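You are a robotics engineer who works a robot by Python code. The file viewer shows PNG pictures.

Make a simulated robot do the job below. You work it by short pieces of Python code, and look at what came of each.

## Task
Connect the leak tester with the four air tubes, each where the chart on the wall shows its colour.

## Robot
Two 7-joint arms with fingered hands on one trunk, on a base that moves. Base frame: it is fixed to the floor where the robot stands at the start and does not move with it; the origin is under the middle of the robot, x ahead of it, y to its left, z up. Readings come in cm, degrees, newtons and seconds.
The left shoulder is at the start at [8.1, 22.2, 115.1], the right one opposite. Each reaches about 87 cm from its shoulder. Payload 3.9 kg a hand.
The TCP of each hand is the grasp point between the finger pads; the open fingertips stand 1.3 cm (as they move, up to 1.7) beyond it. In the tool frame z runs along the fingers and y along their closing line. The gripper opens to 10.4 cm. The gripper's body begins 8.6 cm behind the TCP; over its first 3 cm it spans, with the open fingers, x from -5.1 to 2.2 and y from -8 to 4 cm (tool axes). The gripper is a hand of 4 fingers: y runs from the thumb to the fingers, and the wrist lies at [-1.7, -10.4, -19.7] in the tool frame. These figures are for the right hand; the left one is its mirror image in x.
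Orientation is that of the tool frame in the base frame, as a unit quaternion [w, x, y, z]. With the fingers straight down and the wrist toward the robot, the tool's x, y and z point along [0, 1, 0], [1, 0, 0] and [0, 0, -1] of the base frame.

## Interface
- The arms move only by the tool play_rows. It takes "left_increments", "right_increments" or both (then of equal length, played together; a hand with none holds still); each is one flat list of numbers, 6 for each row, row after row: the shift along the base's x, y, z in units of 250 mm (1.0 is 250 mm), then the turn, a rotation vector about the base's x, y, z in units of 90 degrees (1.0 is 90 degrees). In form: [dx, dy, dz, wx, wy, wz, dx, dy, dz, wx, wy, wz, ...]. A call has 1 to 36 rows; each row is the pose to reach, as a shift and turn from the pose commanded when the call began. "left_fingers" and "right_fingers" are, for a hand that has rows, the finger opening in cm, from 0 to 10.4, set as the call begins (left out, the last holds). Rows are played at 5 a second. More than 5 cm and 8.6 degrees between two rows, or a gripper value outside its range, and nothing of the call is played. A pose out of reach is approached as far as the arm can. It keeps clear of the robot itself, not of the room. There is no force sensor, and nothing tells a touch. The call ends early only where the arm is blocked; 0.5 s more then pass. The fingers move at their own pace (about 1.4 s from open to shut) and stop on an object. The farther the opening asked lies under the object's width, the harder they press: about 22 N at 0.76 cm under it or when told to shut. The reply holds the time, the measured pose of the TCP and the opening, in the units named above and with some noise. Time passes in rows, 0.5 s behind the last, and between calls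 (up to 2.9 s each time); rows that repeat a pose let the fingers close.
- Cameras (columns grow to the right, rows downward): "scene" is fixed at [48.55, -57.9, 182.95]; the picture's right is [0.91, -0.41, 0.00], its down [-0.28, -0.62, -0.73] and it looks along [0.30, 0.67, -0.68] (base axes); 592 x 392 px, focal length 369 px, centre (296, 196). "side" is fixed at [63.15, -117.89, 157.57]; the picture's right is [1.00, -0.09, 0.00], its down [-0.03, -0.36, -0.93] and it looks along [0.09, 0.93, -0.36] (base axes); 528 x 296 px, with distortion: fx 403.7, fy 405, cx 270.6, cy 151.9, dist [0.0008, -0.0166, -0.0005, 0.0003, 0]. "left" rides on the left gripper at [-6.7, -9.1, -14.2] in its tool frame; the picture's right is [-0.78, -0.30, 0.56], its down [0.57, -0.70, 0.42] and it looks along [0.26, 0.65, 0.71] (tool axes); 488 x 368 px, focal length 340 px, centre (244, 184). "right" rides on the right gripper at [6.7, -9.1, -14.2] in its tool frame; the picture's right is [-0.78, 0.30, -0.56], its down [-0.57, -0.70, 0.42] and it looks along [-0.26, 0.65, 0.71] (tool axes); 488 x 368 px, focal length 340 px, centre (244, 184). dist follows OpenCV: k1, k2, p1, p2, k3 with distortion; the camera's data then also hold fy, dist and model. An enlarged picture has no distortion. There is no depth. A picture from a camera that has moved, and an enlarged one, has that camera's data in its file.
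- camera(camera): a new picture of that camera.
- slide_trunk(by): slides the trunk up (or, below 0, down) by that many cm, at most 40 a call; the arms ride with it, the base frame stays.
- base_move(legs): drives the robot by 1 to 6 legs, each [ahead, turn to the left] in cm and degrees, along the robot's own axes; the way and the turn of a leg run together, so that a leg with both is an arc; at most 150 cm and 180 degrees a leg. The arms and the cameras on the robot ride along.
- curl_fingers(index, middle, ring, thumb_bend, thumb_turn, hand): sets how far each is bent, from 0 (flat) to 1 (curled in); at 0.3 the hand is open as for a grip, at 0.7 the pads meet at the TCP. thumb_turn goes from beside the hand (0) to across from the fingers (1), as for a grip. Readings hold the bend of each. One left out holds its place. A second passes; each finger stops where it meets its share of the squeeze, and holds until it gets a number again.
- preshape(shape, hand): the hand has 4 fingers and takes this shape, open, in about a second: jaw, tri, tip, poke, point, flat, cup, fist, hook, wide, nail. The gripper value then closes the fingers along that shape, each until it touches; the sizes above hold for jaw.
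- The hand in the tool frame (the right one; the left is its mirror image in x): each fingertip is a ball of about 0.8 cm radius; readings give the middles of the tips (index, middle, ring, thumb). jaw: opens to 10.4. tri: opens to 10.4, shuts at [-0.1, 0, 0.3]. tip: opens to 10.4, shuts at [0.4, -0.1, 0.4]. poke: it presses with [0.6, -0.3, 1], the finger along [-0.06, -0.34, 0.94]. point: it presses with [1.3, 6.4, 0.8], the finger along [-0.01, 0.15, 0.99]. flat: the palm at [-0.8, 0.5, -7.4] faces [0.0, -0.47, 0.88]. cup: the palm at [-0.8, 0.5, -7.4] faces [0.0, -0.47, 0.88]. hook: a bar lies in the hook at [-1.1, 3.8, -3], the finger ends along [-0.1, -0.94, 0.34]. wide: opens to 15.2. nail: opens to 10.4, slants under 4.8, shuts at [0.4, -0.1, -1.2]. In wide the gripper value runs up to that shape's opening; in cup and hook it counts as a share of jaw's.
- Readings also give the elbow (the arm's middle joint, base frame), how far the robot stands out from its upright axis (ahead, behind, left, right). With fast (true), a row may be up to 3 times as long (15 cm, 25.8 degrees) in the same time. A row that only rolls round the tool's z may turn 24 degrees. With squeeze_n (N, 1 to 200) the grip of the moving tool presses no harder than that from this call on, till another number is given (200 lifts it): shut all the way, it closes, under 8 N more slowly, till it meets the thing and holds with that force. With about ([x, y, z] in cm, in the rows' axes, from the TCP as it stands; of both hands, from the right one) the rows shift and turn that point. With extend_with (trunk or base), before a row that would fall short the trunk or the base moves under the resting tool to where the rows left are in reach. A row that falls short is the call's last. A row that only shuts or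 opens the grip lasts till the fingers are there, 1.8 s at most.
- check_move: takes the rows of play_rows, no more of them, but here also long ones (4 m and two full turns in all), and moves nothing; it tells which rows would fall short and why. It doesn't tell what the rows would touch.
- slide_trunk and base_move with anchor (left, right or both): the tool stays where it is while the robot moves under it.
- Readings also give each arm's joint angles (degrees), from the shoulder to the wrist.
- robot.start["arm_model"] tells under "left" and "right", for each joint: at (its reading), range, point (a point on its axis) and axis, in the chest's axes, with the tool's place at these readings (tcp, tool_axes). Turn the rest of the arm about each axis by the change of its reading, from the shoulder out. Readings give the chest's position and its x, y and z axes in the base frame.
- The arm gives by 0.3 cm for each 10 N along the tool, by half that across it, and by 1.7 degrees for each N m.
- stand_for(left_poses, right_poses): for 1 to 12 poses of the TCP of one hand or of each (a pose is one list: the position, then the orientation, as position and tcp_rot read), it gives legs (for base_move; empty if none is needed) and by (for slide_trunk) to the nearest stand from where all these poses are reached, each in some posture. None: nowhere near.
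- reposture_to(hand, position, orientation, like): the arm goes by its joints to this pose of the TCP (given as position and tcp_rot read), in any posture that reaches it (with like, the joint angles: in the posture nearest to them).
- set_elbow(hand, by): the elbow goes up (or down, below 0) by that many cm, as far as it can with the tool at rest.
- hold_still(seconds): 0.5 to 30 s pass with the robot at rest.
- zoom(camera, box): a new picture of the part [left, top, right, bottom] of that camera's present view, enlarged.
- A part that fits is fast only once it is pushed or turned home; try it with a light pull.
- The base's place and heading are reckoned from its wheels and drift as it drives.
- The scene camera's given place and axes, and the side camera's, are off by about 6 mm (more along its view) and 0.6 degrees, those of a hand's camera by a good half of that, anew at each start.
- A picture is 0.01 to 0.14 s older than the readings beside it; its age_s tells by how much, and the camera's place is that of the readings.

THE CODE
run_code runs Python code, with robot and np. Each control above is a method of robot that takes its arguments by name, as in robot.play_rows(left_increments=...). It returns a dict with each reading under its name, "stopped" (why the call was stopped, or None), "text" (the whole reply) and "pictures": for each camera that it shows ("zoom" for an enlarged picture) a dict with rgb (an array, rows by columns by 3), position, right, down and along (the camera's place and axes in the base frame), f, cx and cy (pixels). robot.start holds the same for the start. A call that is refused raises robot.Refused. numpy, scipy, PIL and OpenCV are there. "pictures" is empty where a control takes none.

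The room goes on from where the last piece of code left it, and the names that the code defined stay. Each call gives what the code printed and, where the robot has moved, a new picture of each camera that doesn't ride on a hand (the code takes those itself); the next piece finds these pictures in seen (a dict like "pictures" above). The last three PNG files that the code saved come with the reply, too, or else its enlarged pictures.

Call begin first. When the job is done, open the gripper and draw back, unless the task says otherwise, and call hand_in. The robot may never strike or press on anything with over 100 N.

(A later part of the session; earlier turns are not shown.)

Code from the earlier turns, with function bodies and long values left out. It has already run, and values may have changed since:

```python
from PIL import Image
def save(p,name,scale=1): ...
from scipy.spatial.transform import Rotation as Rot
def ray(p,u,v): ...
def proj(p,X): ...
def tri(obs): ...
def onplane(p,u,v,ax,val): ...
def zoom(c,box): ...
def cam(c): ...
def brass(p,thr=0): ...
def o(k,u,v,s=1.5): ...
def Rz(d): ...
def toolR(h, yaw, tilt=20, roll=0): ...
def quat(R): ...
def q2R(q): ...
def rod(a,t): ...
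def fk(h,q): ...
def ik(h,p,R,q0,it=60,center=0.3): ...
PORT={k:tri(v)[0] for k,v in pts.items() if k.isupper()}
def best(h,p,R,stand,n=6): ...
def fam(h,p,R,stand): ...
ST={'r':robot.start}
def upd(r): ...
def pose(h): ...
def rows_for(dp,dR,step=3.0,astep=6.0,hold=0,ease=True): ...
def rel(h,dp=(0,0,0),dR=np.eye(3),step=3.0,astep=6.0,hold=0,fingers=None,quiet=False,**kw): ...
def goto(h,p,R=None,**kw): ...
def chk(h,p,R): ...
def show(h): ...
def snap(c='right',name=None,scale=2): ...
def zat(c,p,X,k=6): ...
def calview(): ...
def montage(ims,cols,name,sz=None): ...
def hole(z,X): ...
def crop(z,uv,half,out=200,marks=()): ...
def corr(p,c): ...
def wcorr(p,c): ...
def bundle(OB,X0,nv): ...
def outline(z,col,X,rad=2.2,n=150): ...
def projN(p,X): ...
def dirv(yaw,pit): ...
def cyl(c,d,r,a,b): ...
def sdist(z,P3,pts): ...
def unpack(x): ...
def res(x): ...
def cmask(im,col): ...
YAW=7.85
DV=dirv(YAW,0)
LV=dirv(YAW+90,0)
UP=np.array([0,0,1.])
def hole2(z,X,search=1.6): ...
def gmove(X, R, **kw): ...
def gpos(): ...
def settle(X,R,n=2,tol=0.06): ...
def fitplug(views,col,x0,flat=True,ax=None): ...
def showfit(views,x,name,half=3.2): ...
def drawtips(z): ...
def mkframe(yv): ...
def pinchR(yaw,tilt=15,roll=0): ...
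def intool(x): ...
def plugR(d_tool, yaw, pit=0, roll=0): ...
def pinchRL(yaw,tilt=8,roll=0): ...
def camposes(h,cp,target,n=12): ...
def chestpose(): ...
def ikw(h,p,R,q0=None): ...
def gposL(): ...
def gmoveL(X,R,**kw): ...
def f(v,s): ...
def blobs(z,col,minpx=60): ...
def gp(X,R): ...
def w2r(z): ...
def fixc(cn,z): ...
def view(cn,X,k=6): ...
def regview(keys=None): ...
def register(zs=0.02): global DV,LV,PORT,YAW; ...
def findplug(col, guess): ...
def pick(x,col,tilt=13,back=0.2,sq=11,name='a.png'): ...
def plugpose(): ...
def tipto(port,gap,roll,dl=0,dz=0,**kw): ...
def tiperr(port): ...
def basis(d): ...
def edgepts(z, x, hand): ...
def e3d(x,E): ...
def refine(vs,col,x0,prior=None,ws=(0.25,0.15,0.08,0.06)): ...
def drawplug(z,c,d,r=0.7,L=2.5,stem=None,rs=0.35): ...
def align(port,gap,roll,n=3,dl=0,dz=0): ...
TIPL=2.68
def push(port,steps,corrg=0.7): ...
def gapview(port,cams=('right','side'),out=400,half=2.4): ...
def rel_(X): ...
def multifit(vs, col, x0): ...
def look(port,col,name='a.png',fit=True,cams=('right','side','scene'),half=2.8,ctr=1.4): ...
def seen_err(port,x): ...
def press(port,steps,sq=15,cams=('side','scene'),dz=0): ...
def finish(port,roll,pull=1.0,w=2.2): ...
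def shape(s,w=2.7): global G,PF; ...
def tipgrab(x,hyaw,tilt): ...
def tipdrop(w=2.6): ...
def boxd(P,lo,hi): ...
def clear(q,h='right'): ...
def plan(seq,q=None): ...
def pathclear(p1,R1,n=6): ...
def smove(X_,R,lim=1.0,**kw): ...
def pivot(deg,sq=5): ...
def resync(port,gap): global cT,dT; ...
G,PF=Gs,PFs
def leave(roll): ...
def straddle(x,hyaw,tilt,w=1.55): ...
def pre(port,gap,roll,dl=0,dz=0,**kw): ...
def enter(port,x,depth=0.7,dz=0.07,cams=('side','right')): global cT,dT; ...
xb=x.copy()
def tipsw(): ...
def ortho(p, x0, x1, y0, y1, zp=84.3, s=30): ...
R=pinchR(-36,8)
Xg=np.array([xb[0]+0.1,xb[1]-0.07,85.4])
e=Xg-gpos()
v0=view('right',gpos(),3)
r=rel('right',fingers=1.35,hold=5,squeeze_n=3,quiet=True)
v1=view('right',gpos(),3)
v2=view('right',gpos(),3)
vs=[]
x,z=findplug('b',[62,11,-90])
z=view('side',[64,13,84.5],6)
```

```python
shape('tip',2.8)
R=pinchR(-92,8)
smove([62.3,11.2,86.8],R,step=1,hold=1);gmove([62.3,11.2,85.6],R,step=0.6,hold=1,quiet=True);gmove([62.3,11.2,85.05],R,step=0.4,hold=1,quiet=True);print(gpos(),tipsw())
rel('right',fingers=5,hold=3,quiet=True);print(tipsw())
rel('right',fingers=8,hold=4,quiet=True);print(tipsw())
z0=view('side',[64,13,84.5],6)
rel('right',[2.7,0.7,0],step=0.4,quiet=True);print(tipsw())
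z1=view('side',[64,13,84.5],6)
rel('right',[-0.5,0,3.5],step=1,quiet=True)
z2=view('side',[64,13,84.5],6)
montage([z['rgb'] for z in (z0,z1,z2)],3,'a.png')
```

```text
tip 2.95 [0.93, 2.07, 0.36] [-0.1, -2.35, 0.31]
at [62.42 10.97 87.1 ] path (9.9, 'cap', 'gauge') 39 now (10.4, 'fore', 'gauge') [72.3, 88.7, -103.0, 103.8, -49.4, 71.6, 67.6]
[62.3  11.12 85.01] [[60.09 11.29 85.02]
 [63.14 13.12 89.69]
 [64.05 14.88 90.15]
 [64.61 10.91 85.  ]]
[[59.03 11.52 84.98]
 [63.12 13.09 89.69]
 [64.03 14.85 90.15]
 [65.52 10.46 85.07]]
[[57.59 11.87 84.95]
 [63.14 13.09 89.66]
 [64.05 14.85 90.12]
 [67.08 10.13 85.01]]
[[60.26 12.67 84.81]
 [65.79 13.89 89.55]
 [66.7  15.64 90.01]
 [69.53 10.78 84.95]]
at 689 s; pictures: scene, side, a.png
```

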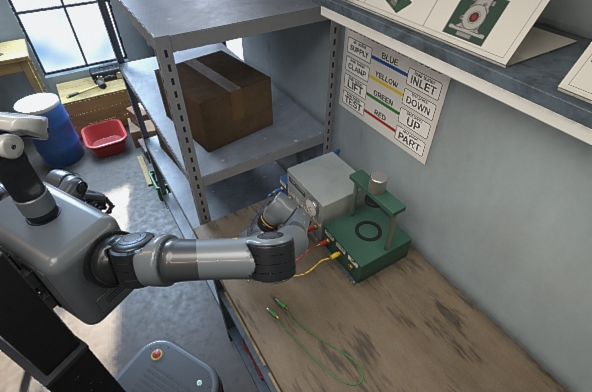

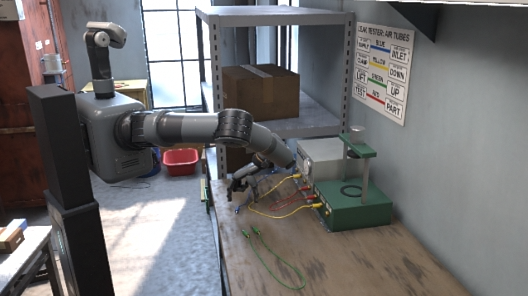

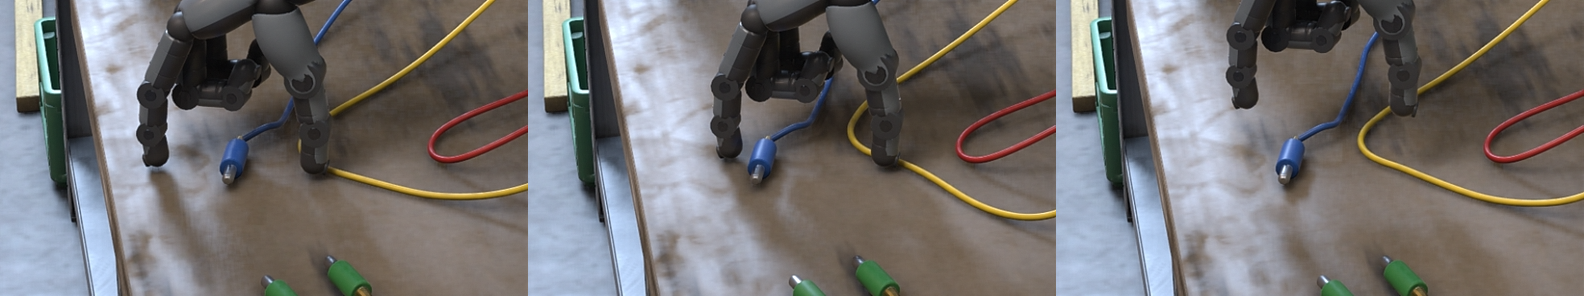

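```python
shape('nail',2.6)
smove([62.3,12.8,90],pinchR(-98,13),step=1,hold=1)
x,z=findplug('b',[62.2,11.4,-100]);print(x);showfit([z],x,'a.png')
p=fixc('right',cam('right'))
Image.fromarray(ortho(p,55,75,0,22,s=35)).save('b.png')
z=view('side',[64,13,84.5],6);Image.fromarray(ortho(z,55,75,0,22,s=35)).save('c.png')
```

```text
nail 2.59 [0.88, 2.01, -1.17] [0.11, -2.22, -1.27]
at [62.5  12.67 89.93] path (8.8, 'fore', 'gauge') 38 now (9.3, 'fore', 'gauge') [75.4, 87.1, -103.7, 102.9, -48.2, 72.7, 76.2]
[  62.29   11.53   84.82 -100.72   -0.02]
at 693 s; pictures: scene, side, a.png, b.png, c.png
```

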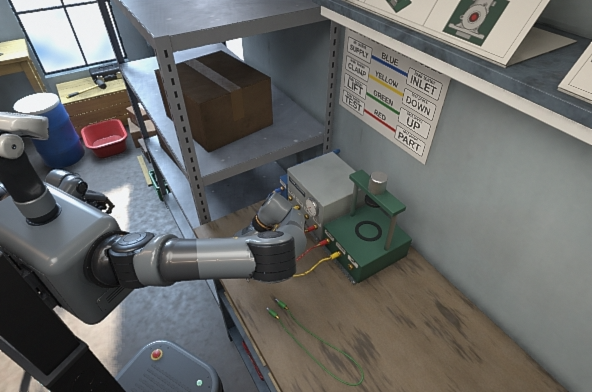

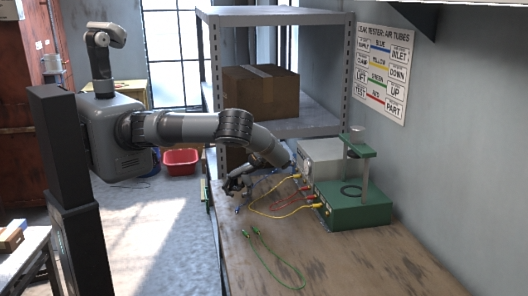

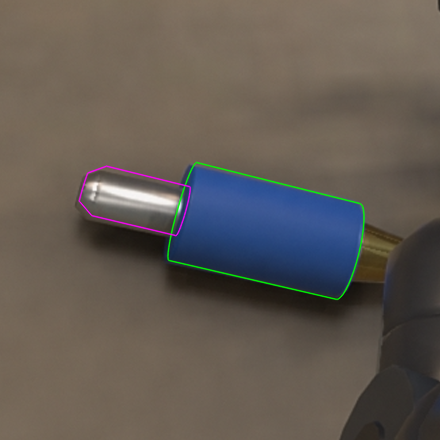

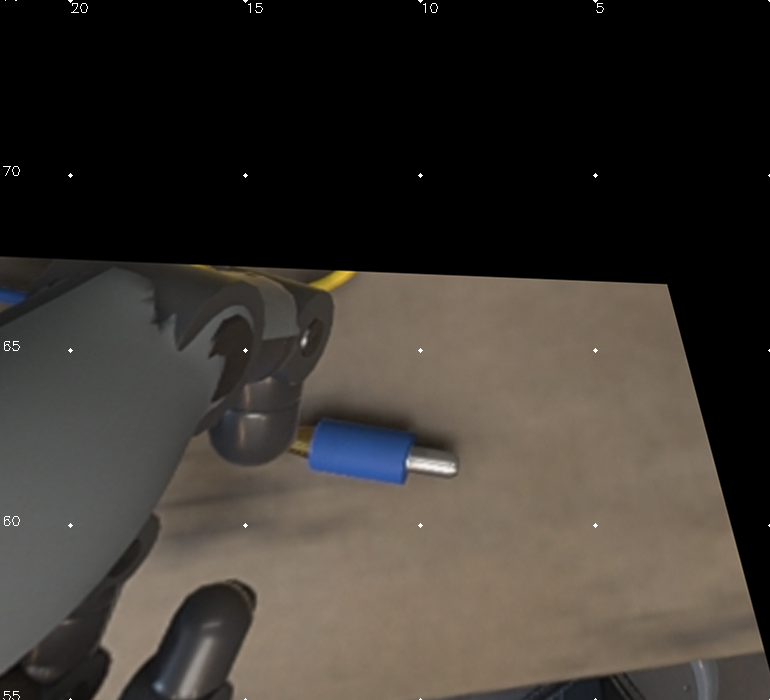

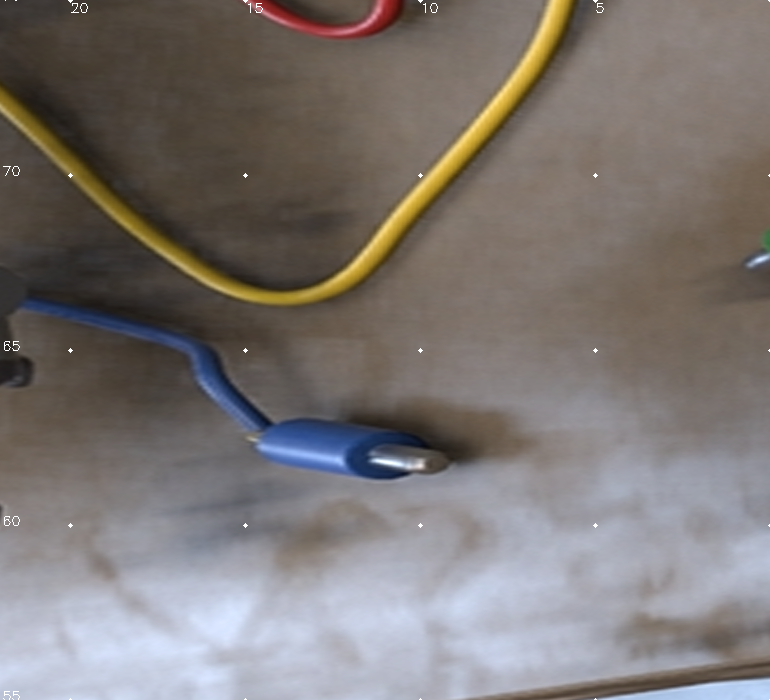

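```python
xb=x.copy()
xx=pick(xb,'b',back=0.45,name='a.png')
x0=np.r_[gpos()+0.45*dirv(xb[3],0)+0.25*dirv(xb[3]+90,0)-[0,0,0.15],xb[3]+3,0]; z=view('right',gpos()+0.8*dirv(xb[3],0),3); xr=refine([z],'b',x0,prior=(x0,np.array([0.2,0.2,0.1,5,3]))); cT,dT=intool(xr);print(xr,cT,dT)
showfit([z],xr,'b.png')
z=view('side',gpos(),6);save(z,'c.png',2)
```

```text
pick [-0.04 -0.07  1.15]
down [-0.15  0.02  0.02]
held [ 62.26  11.73  85.31 -97.18  -1.84] (array([ 0.32,  0.02, -0.4 ]), array([ 0.91, -0.33,  0.25])) 0.75 [0.81, 0.88, -1.14] [-0.03, -1.56, -1.33]
[ 62.62  11.29  86.1  -96.75   0.71] [ 0.72 -0.51 -1.1 ] [ 0.92 -0.34  0.21]
at 702 s; pictures: scene, side, a.png, b.png, c.png
```

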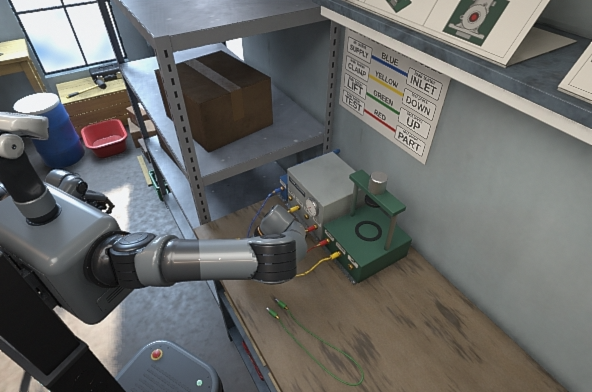

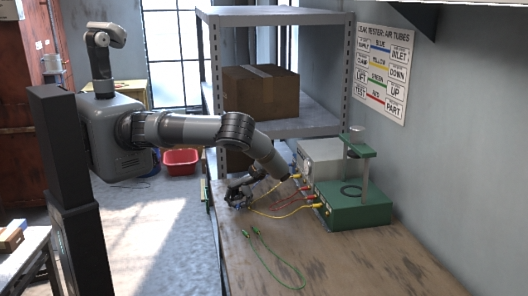

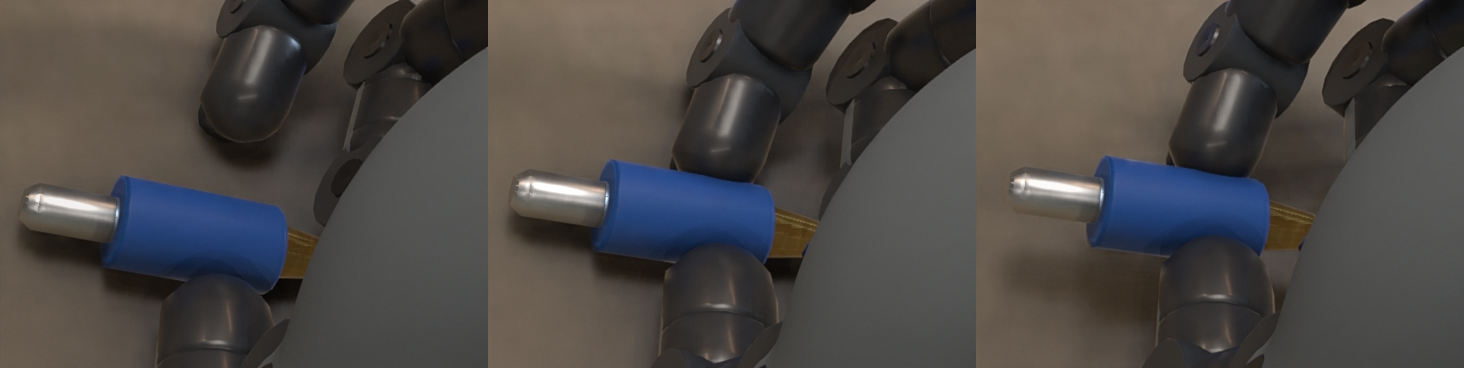

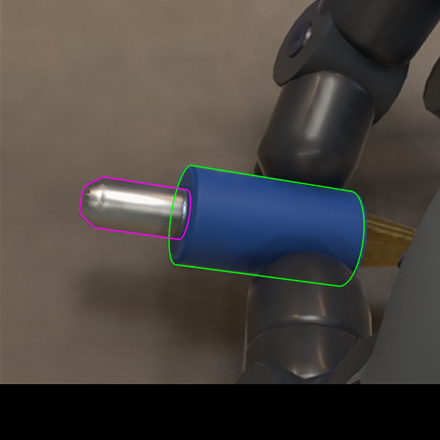

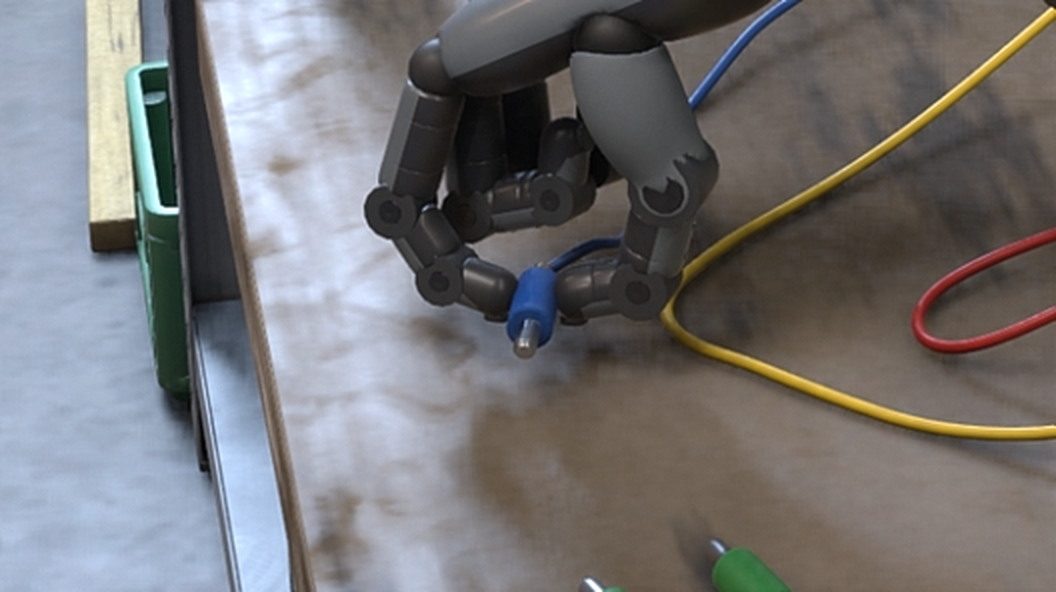

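```python
R=pose('right')[1]
seq=[([63.5,14.5,91],R),([65,17.5,94],pinchR(-60,13)),([68,21,94.5],pinchR(-20,13)),([74,27,93.5],plugR(dT,YAW,0,12))]
q=plan(seq)
Rr=plugR(dT,YAW,0,12)
for gap in (2.6,-2):
    Xt=PORT['INLET']-gap*DV;plan([(Xt-Rr@(cT+TIPL*dT)+Rr@G,Rr)],q)
for X_,R_ in seq[:3]: smove(X_,R_,step=1.0,astep=4)
z=view('side',gpos()+[4,4,-3],3);save(z,'a.png',2)
z=view('right',gpos(),3);save(z,'b.png')
```

```text
[63.5 14.5 91. ] err 0.0 margin 36 [ 60.  84. -82.  99. -52.  78.  83.] [(7.8, 'cap', 'gauge'), (7.8, 'fore', 'gauge'), (8.7, 'cap', 'tester')]
[65.  17.5 94. ] err 0.0 margin 20 [ 82.  70. -98.  92. -58.  94.  59.] [(9.2, 'cap', 'gauge'), (9.3, 'fore', 'gauge'), (9.9, 'cap', 'tester')]
[68.  21.  94.5] err 0.0 margin 15 [  96.   58. -110.   88.  -67.   99.   28.] [(7.1, 'housing', 'post'), (8.0, 'cap', 'post'), (9.5, 'housing', 'board')]
[74.  27.  93.5] err 0.0 margin 22 [  94.   56. -104.   82.  -79.   92.    3.] [(8.3, 'housing', 'post'), (8.5, 'housing', 'board'), (9.1, 'cap', 'post')]
[80.8 33.2 89.1] err 0.0 margin 22 [  86.   37. -101.   48.  -82.   93.  -12.] [(1.9, 'housing', 'board'), (3.1, 'cam', 'tester'), (3.4, 'cap', 'board')]
[85.3 33.9 89.1] err 0.0 margin 19 [ 83.  28. -97.  27. -86.  95. -24.] [(1.6, 'housing', 'tester'), (1.9, 'housing', 'board'), (3.1, 'cam', 'tester')]
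at [63.45 14.66 91.3 ] path (7.8, 'cap', 'gauge') 37 now (8.1, 'cap', 'gauge') [77.2, 84.7, -103.4, 100.1, -45.7, 73.3, 79.1]
at [65.01 17.25 93.87] path (7.5, 'cap', 'gauge') 19 now (9.2, 'cap', 'gauge') [85.8, 70.3, -103.0, 92.8, -55.7, 92.7, 57.1]
at [67.85 21.23 94.4 ] path (7.1, 'housing', 'post') 14 now (6.8, 'housing', 'post') [90.9, 58.1, -102.4, 88.0, -71.6, 103.0, 29.4]
at 708 s; pictures: scene, side, a.png, b.png
```

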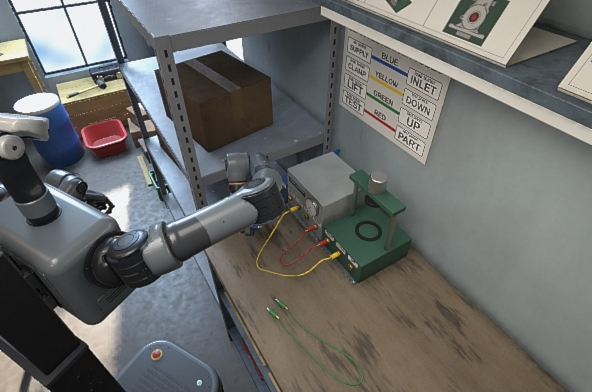

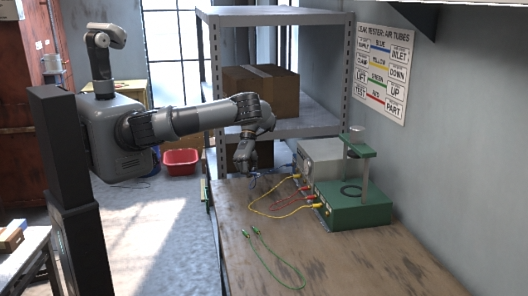

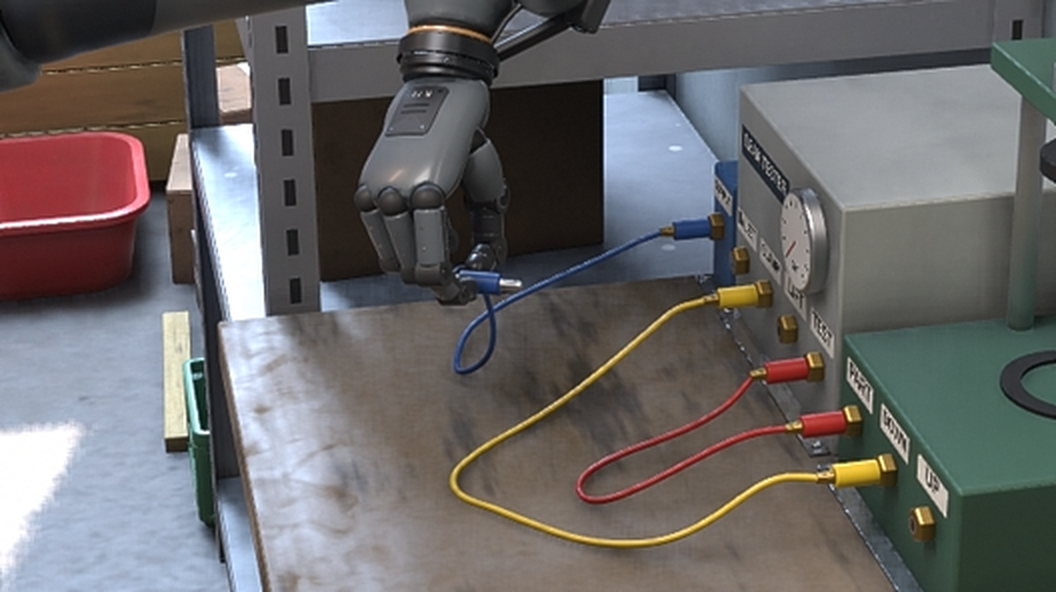

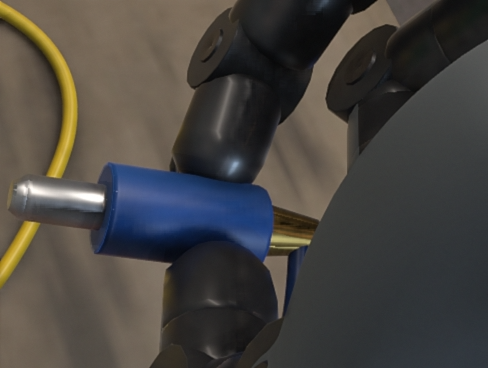

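```python
Rr=plugR(dT,YAW,0,12)
smove([74,27,93.5],Rr,step=1.0,astep=4)
smove([78,32,92],Rr,step=1.0,astep=4)
z=view('side',gpos()+[2,0,-2],4);save(z,'b.png',2)
z=view('scene',gpos()+[0,2,10],3);save(z,'c.png',2)
```

```text
at [74.18 26.95 93.55] path (6.8, 'housing', 'post') 14 now (8.4, 'housing', 'post') [91.5, 56.5, -100.4, 81.8, -81.2, 93.6, 2.8]
at [77.76 32.01 91.89] path (3.9, 'housing', 'board') 21 now (3.7, 'housing', 'board') [89.4, 43.7, -99.9, 61.1, -81.2, 94.5, -5.5]
at 713 s; pictures: scene, side, b.png, c.png
```

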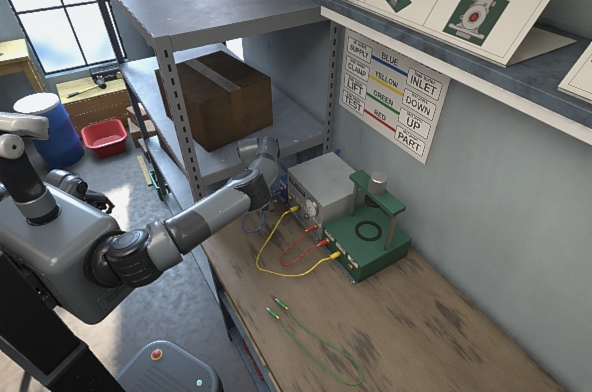

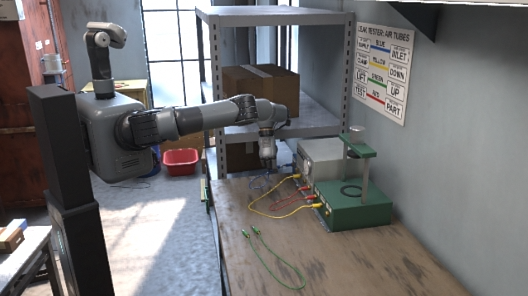

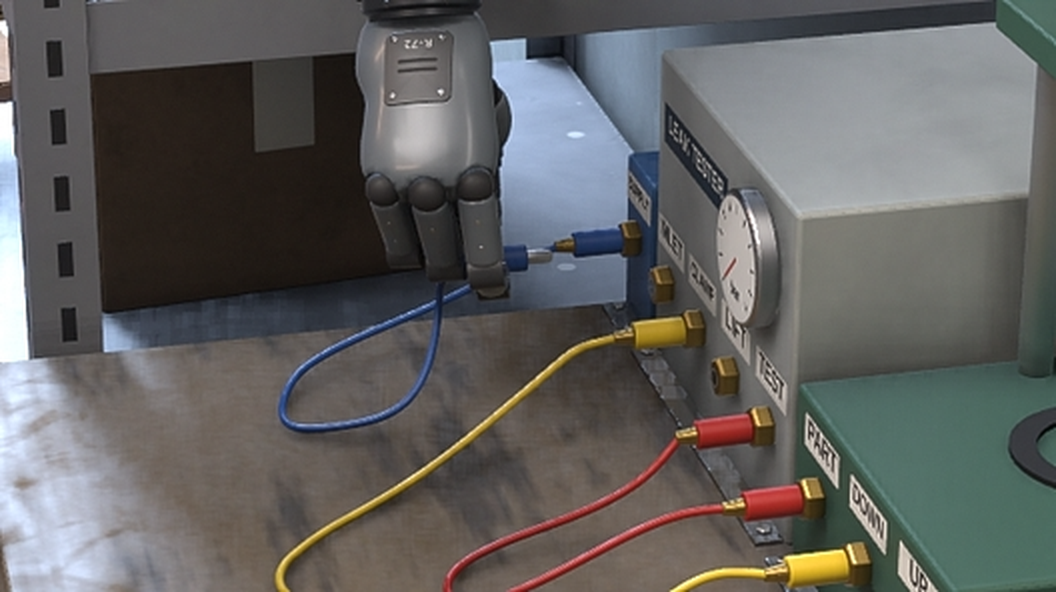

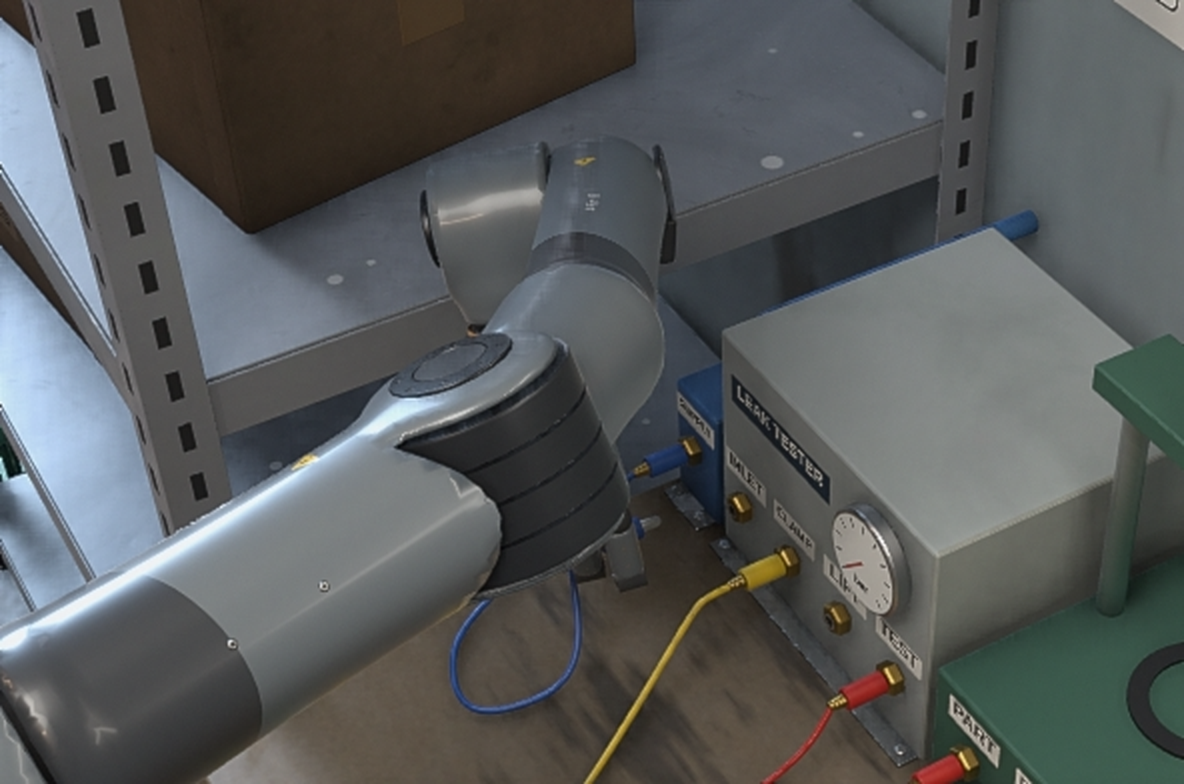

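```python
pre('INLET',2.6,12,step=0.8,astep=3,hold=1)
x=look('INLET','b',half=4,ctr=2.6)
```

```text
at [80.85 33.24 89.12] path (1.9, 'housing', 'board') 21 now (1.9, 'housing', 'board') [86.2, 36.8, -100.4, 47.1, -81.7, 93.3, -11.9]
ray shift 0.05999999999999972
seen tip [-2.39 -0.1  -0.1  -0.55 -2.14] model [-2.52 -0.01  0.03 -0.21 -0.04] in tool (array([ 0.87, -0.49, -1.06]), array([ 0.91, -0.33,  0.24]))
at 714 s; pictures: scene, side, a.png
```

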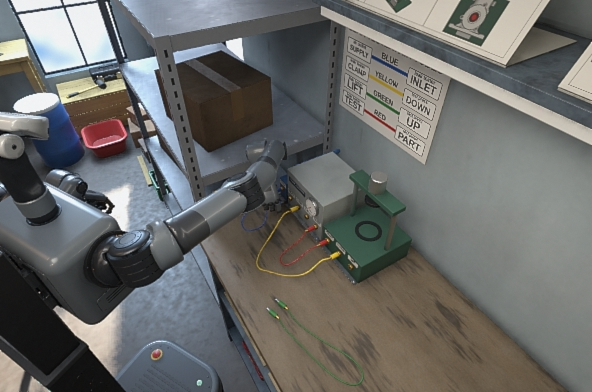

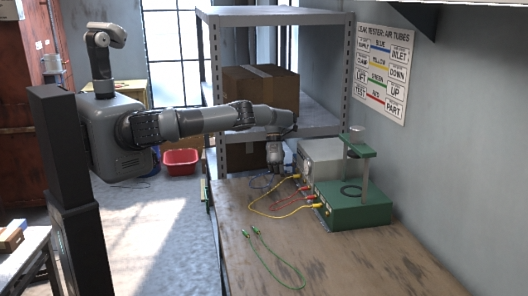

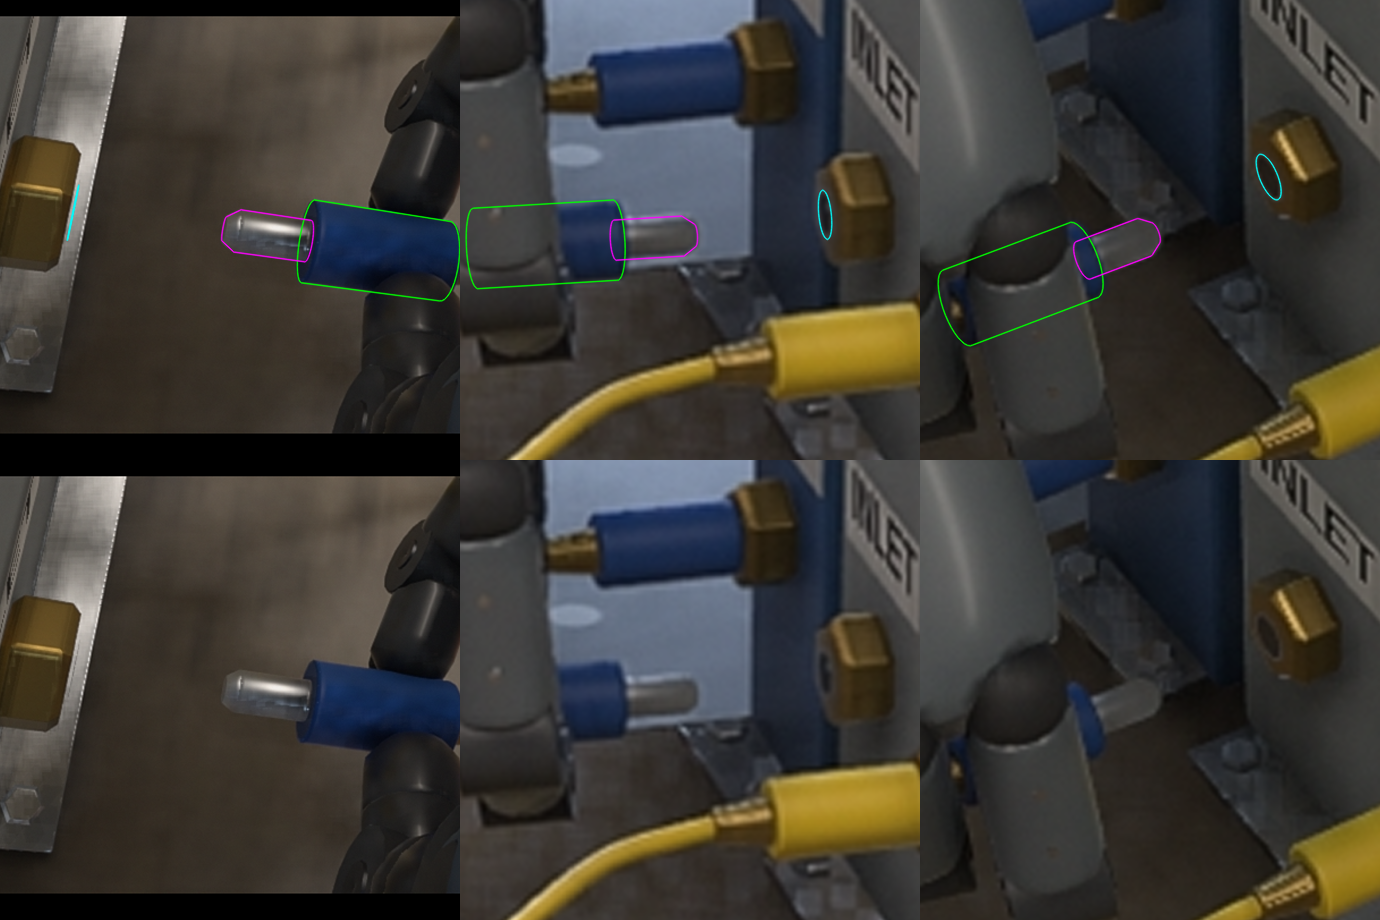

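```python
cT,dT=intool(x)
align('INLET',1.1,12)
print(clear(ST['r']['right_joint angles']))
x=look('INLET','b',half=3,ctr=1.9)
```

```text
tip [-1.11 -0.02  0.15 -0.17  0.01]
[(1.9, 'housing', 'board'), (3.3, 'cam', 'tester'), (3.3, 'cap', 'board')]
ray shift 0.05999999999999972
seen tip [-1.19 -0.02 -0.   -0.55 -1.75] model [-1.11 -0.02  0.15 -0.17  0.01] in tool (array([ 0.77, -0.47, -1.  ]), array([ 0.91, -0.31,  0.27]))
at 716 s; pictures: scene, side, a.png
```

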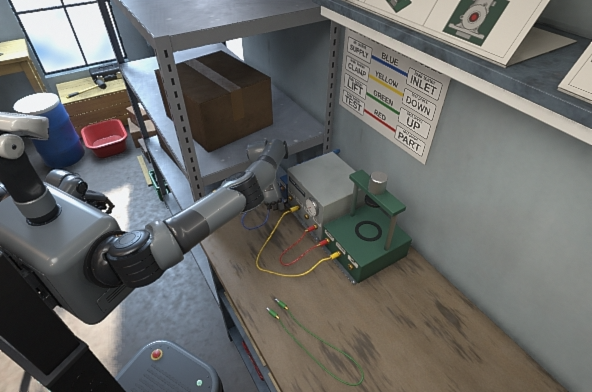

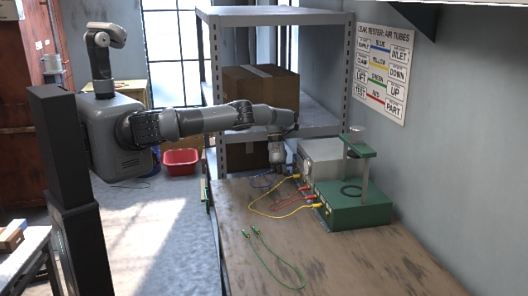

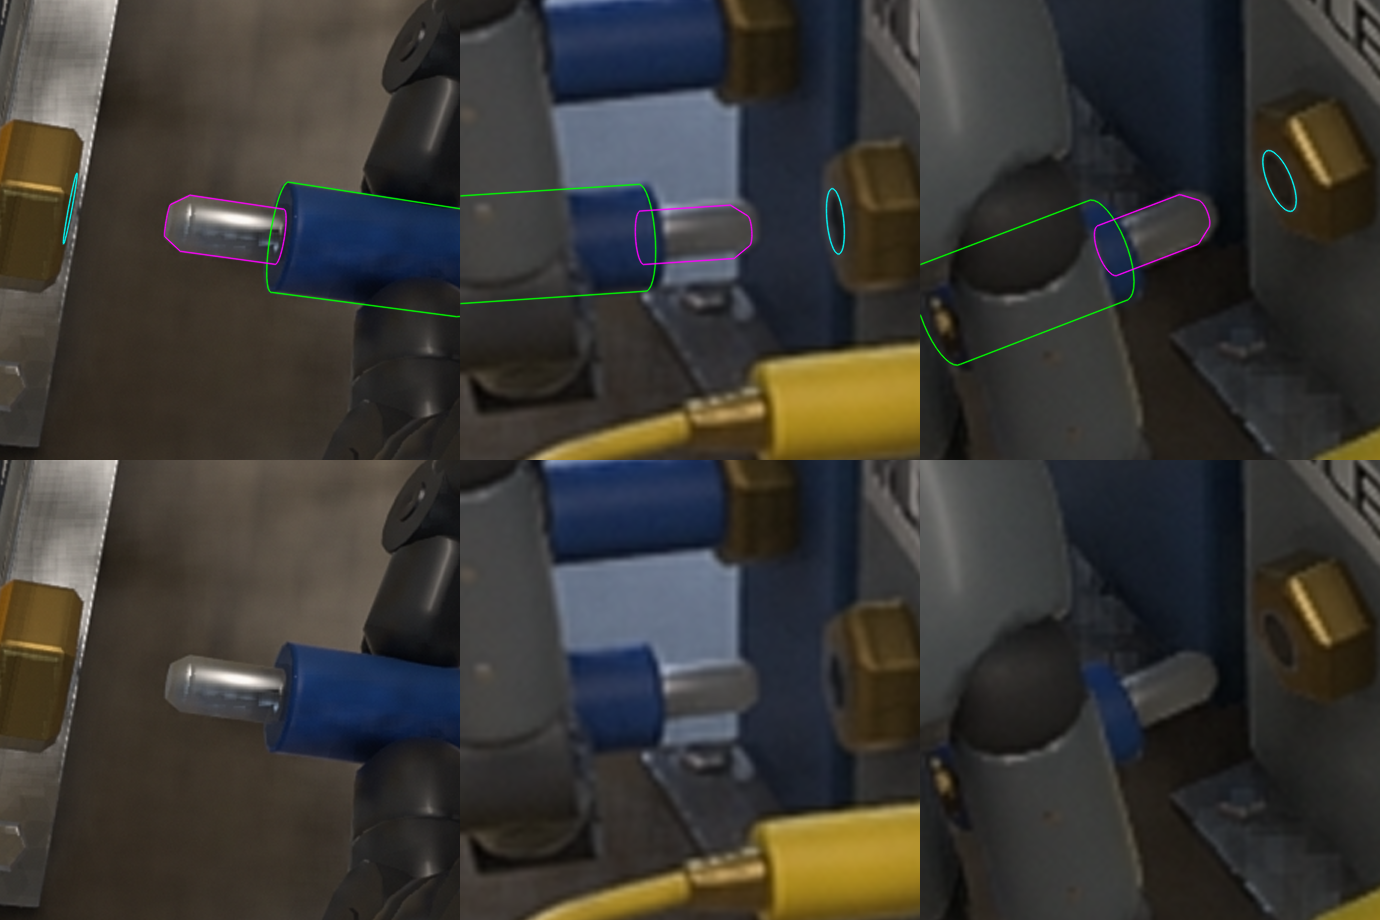

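```python
enter('INLET',x,depth=0.8,dz=0.02,cams=('side','right'))
print(clear(ST['r']['right_joint angles']))
```

```text
[-0.5  -0.04 -0.11 -0.55 -1.89]
[ 0.54 -0.09 -0.   -0.55 -1.89] [0.83, 0.87, -1.11] [-0.07, -1.3, -1.3]
[(1.8, 'housing', 'board'), (3.2, 'cap', 'board'), (3.3, 'cam', 'tester')]
at 719 s; pictures: scene, side, a.png
```

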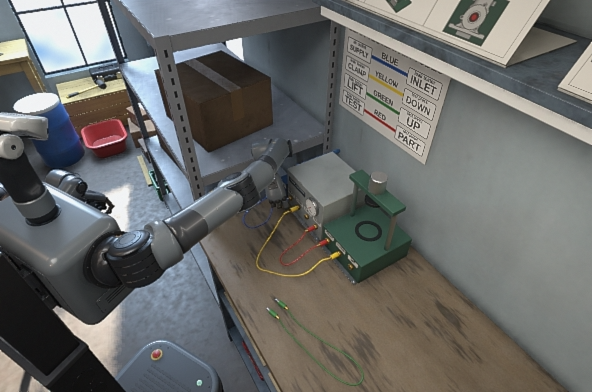

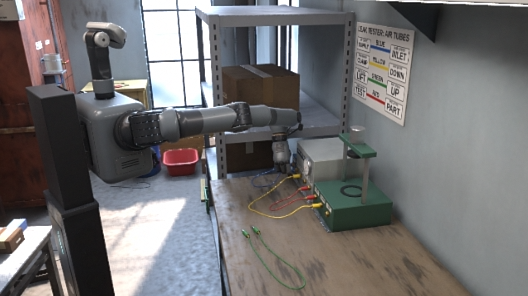

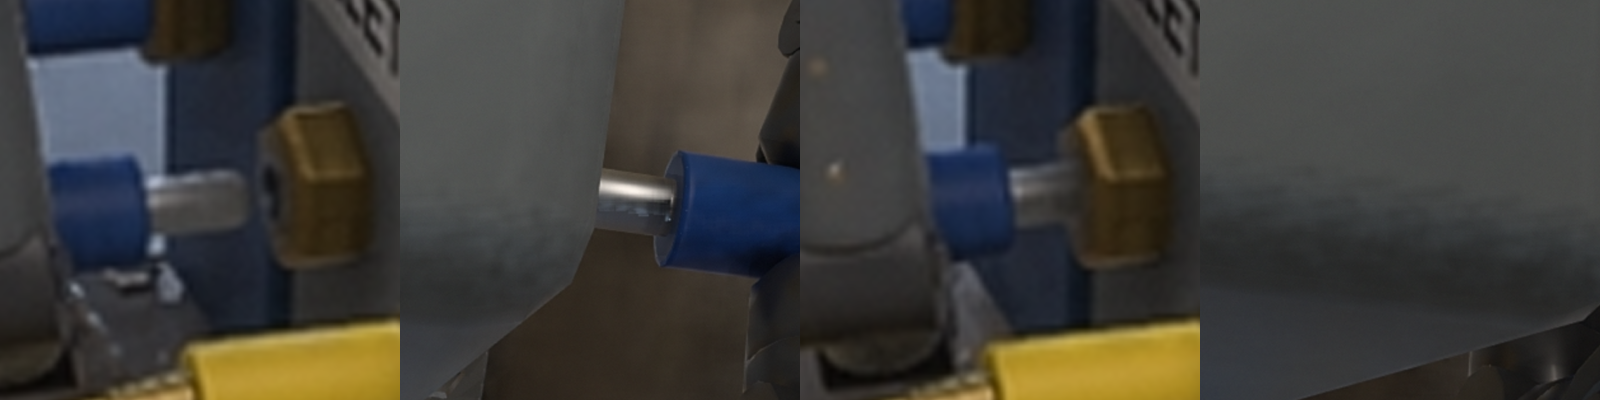

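```python
press('INLET',[0.7,0.4,0.3],cams=('side','scene'),dz=0.03)
print(clear(ST['r']['right_joint angles']))
```

```text
push 0.7 [ 1.01  0.05 -0.13 -0.55 -1.89] 0.55 [0.83, 0.87, -1.11] [-0.14, -1.43, -1.46]
push 0.4 [ 1.27  0.    0.14 -0.67 -1.9 ] 0.54 [0.83, 0.87, -1.11] [-0.23, -1.33, -1.42]
push 0.3 [ 1.78  0.09  0.05 -0.66 -1.76] 0.54 [0.83, 0.87, -1.11] [-0.23, -1.33, -1.42]
[(1.8, 'housing', 'board'), (2.4, 'housing', 'tester'), (3.4, 'cap', 'board')]
at 722 s; pictures: scene, side, a.png
```

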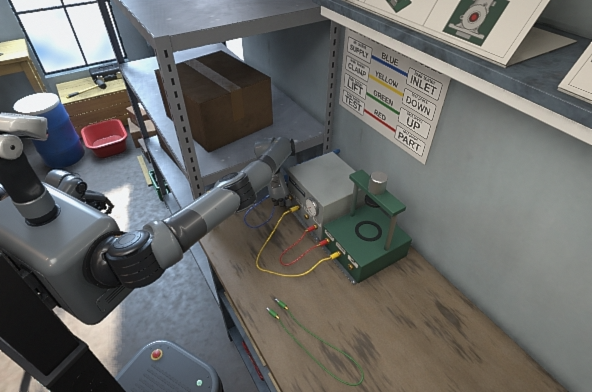

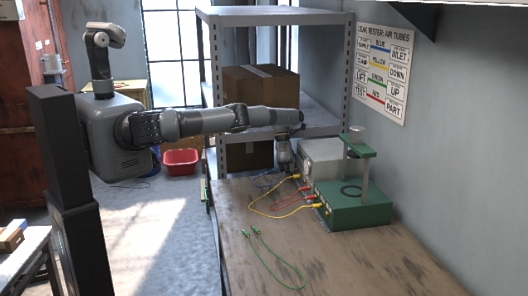

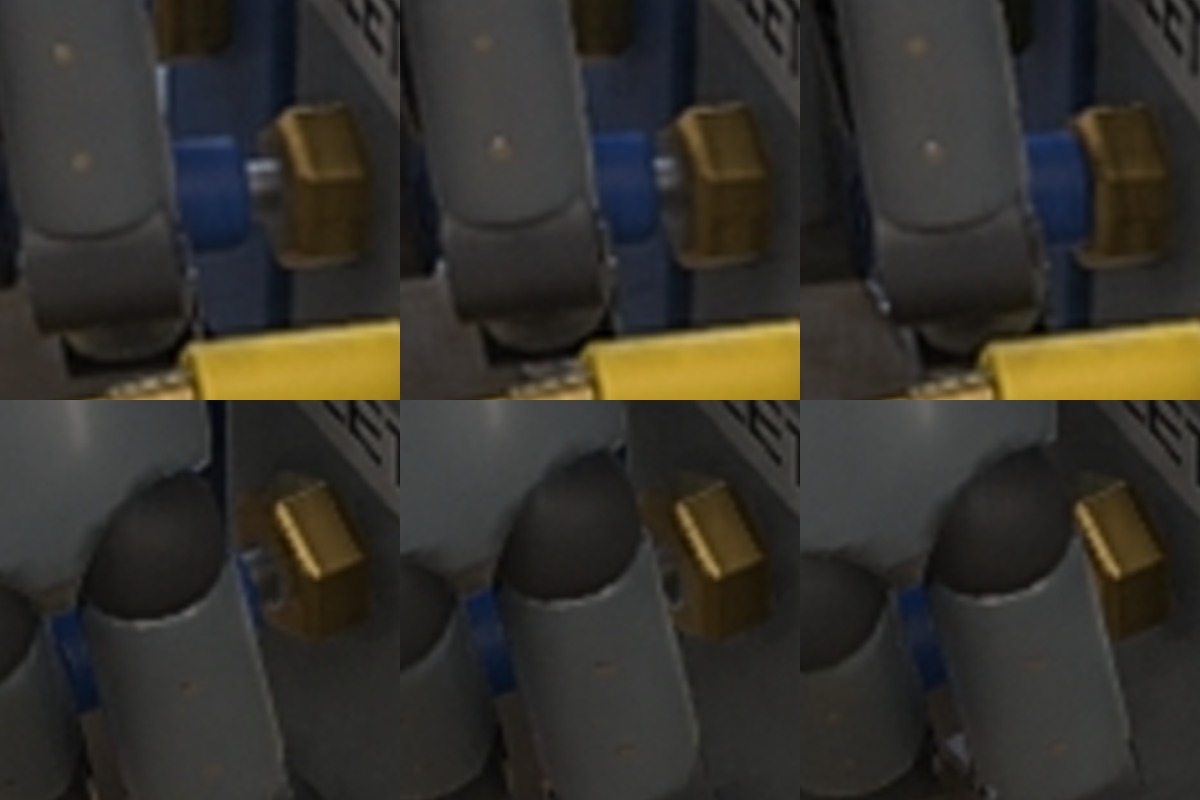

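```python
def finish2(port,roll,pull=1.0,w=1.9,shift=0.25):
    rel('right',0.2*DV,step=0.2,quiet=True);print('pushed',tiperr(port))
    rel('right',-pull*DV,step=0.25,quiet=True);print('pulled',tiperr(port));ims=gapview(port,('side','scene'))
    rel('right',0.15*DV,quiet=True)
    rel('right',shift*LV,fingers=w,hold=5,quiet=True);print(ST['r']['right_gripper_width'],ST['r']['right_fingertips'][0],ST['r']['right_fingertips'][3])
    u=Rot.from_rotvec(DV*np.radians(roll)).as_matrix()@UP
    rel('right',0.5*u-1.6*DV,step=0.4,quiet=True);rel('right',2.0*u-1.2*DV,step=0.6,quiet=True);rel('right',3*u-4*DV,step=1.5,quiet=True)
    ims+=gapview(port,('side','scene'));montage(ims,4,'a.png')
finish2('INLET',12)
print(gpos(),clear(ST['r']['right_joint angles']))
z=view('side',PORT['CLAMP']-4*DV,6);save(z,'b.png',2)
```

```text
pushed [ 1.81  0.1   0.07 -0.54 -1.86]
pulled [ 1.5   0.14 -0.02  0.01 -1.56]
2.06 [0.95, 1.7, -1.16] [0.0, -1.85, -1.3]
[78.13 31.99 94.64] [(5.3, 'housing', 'board'), (8.4, 'cap', 'board'), (9.4, 'cam', 'tester')]
at 730 s; pictures: scene, side, a.png, b.png
```

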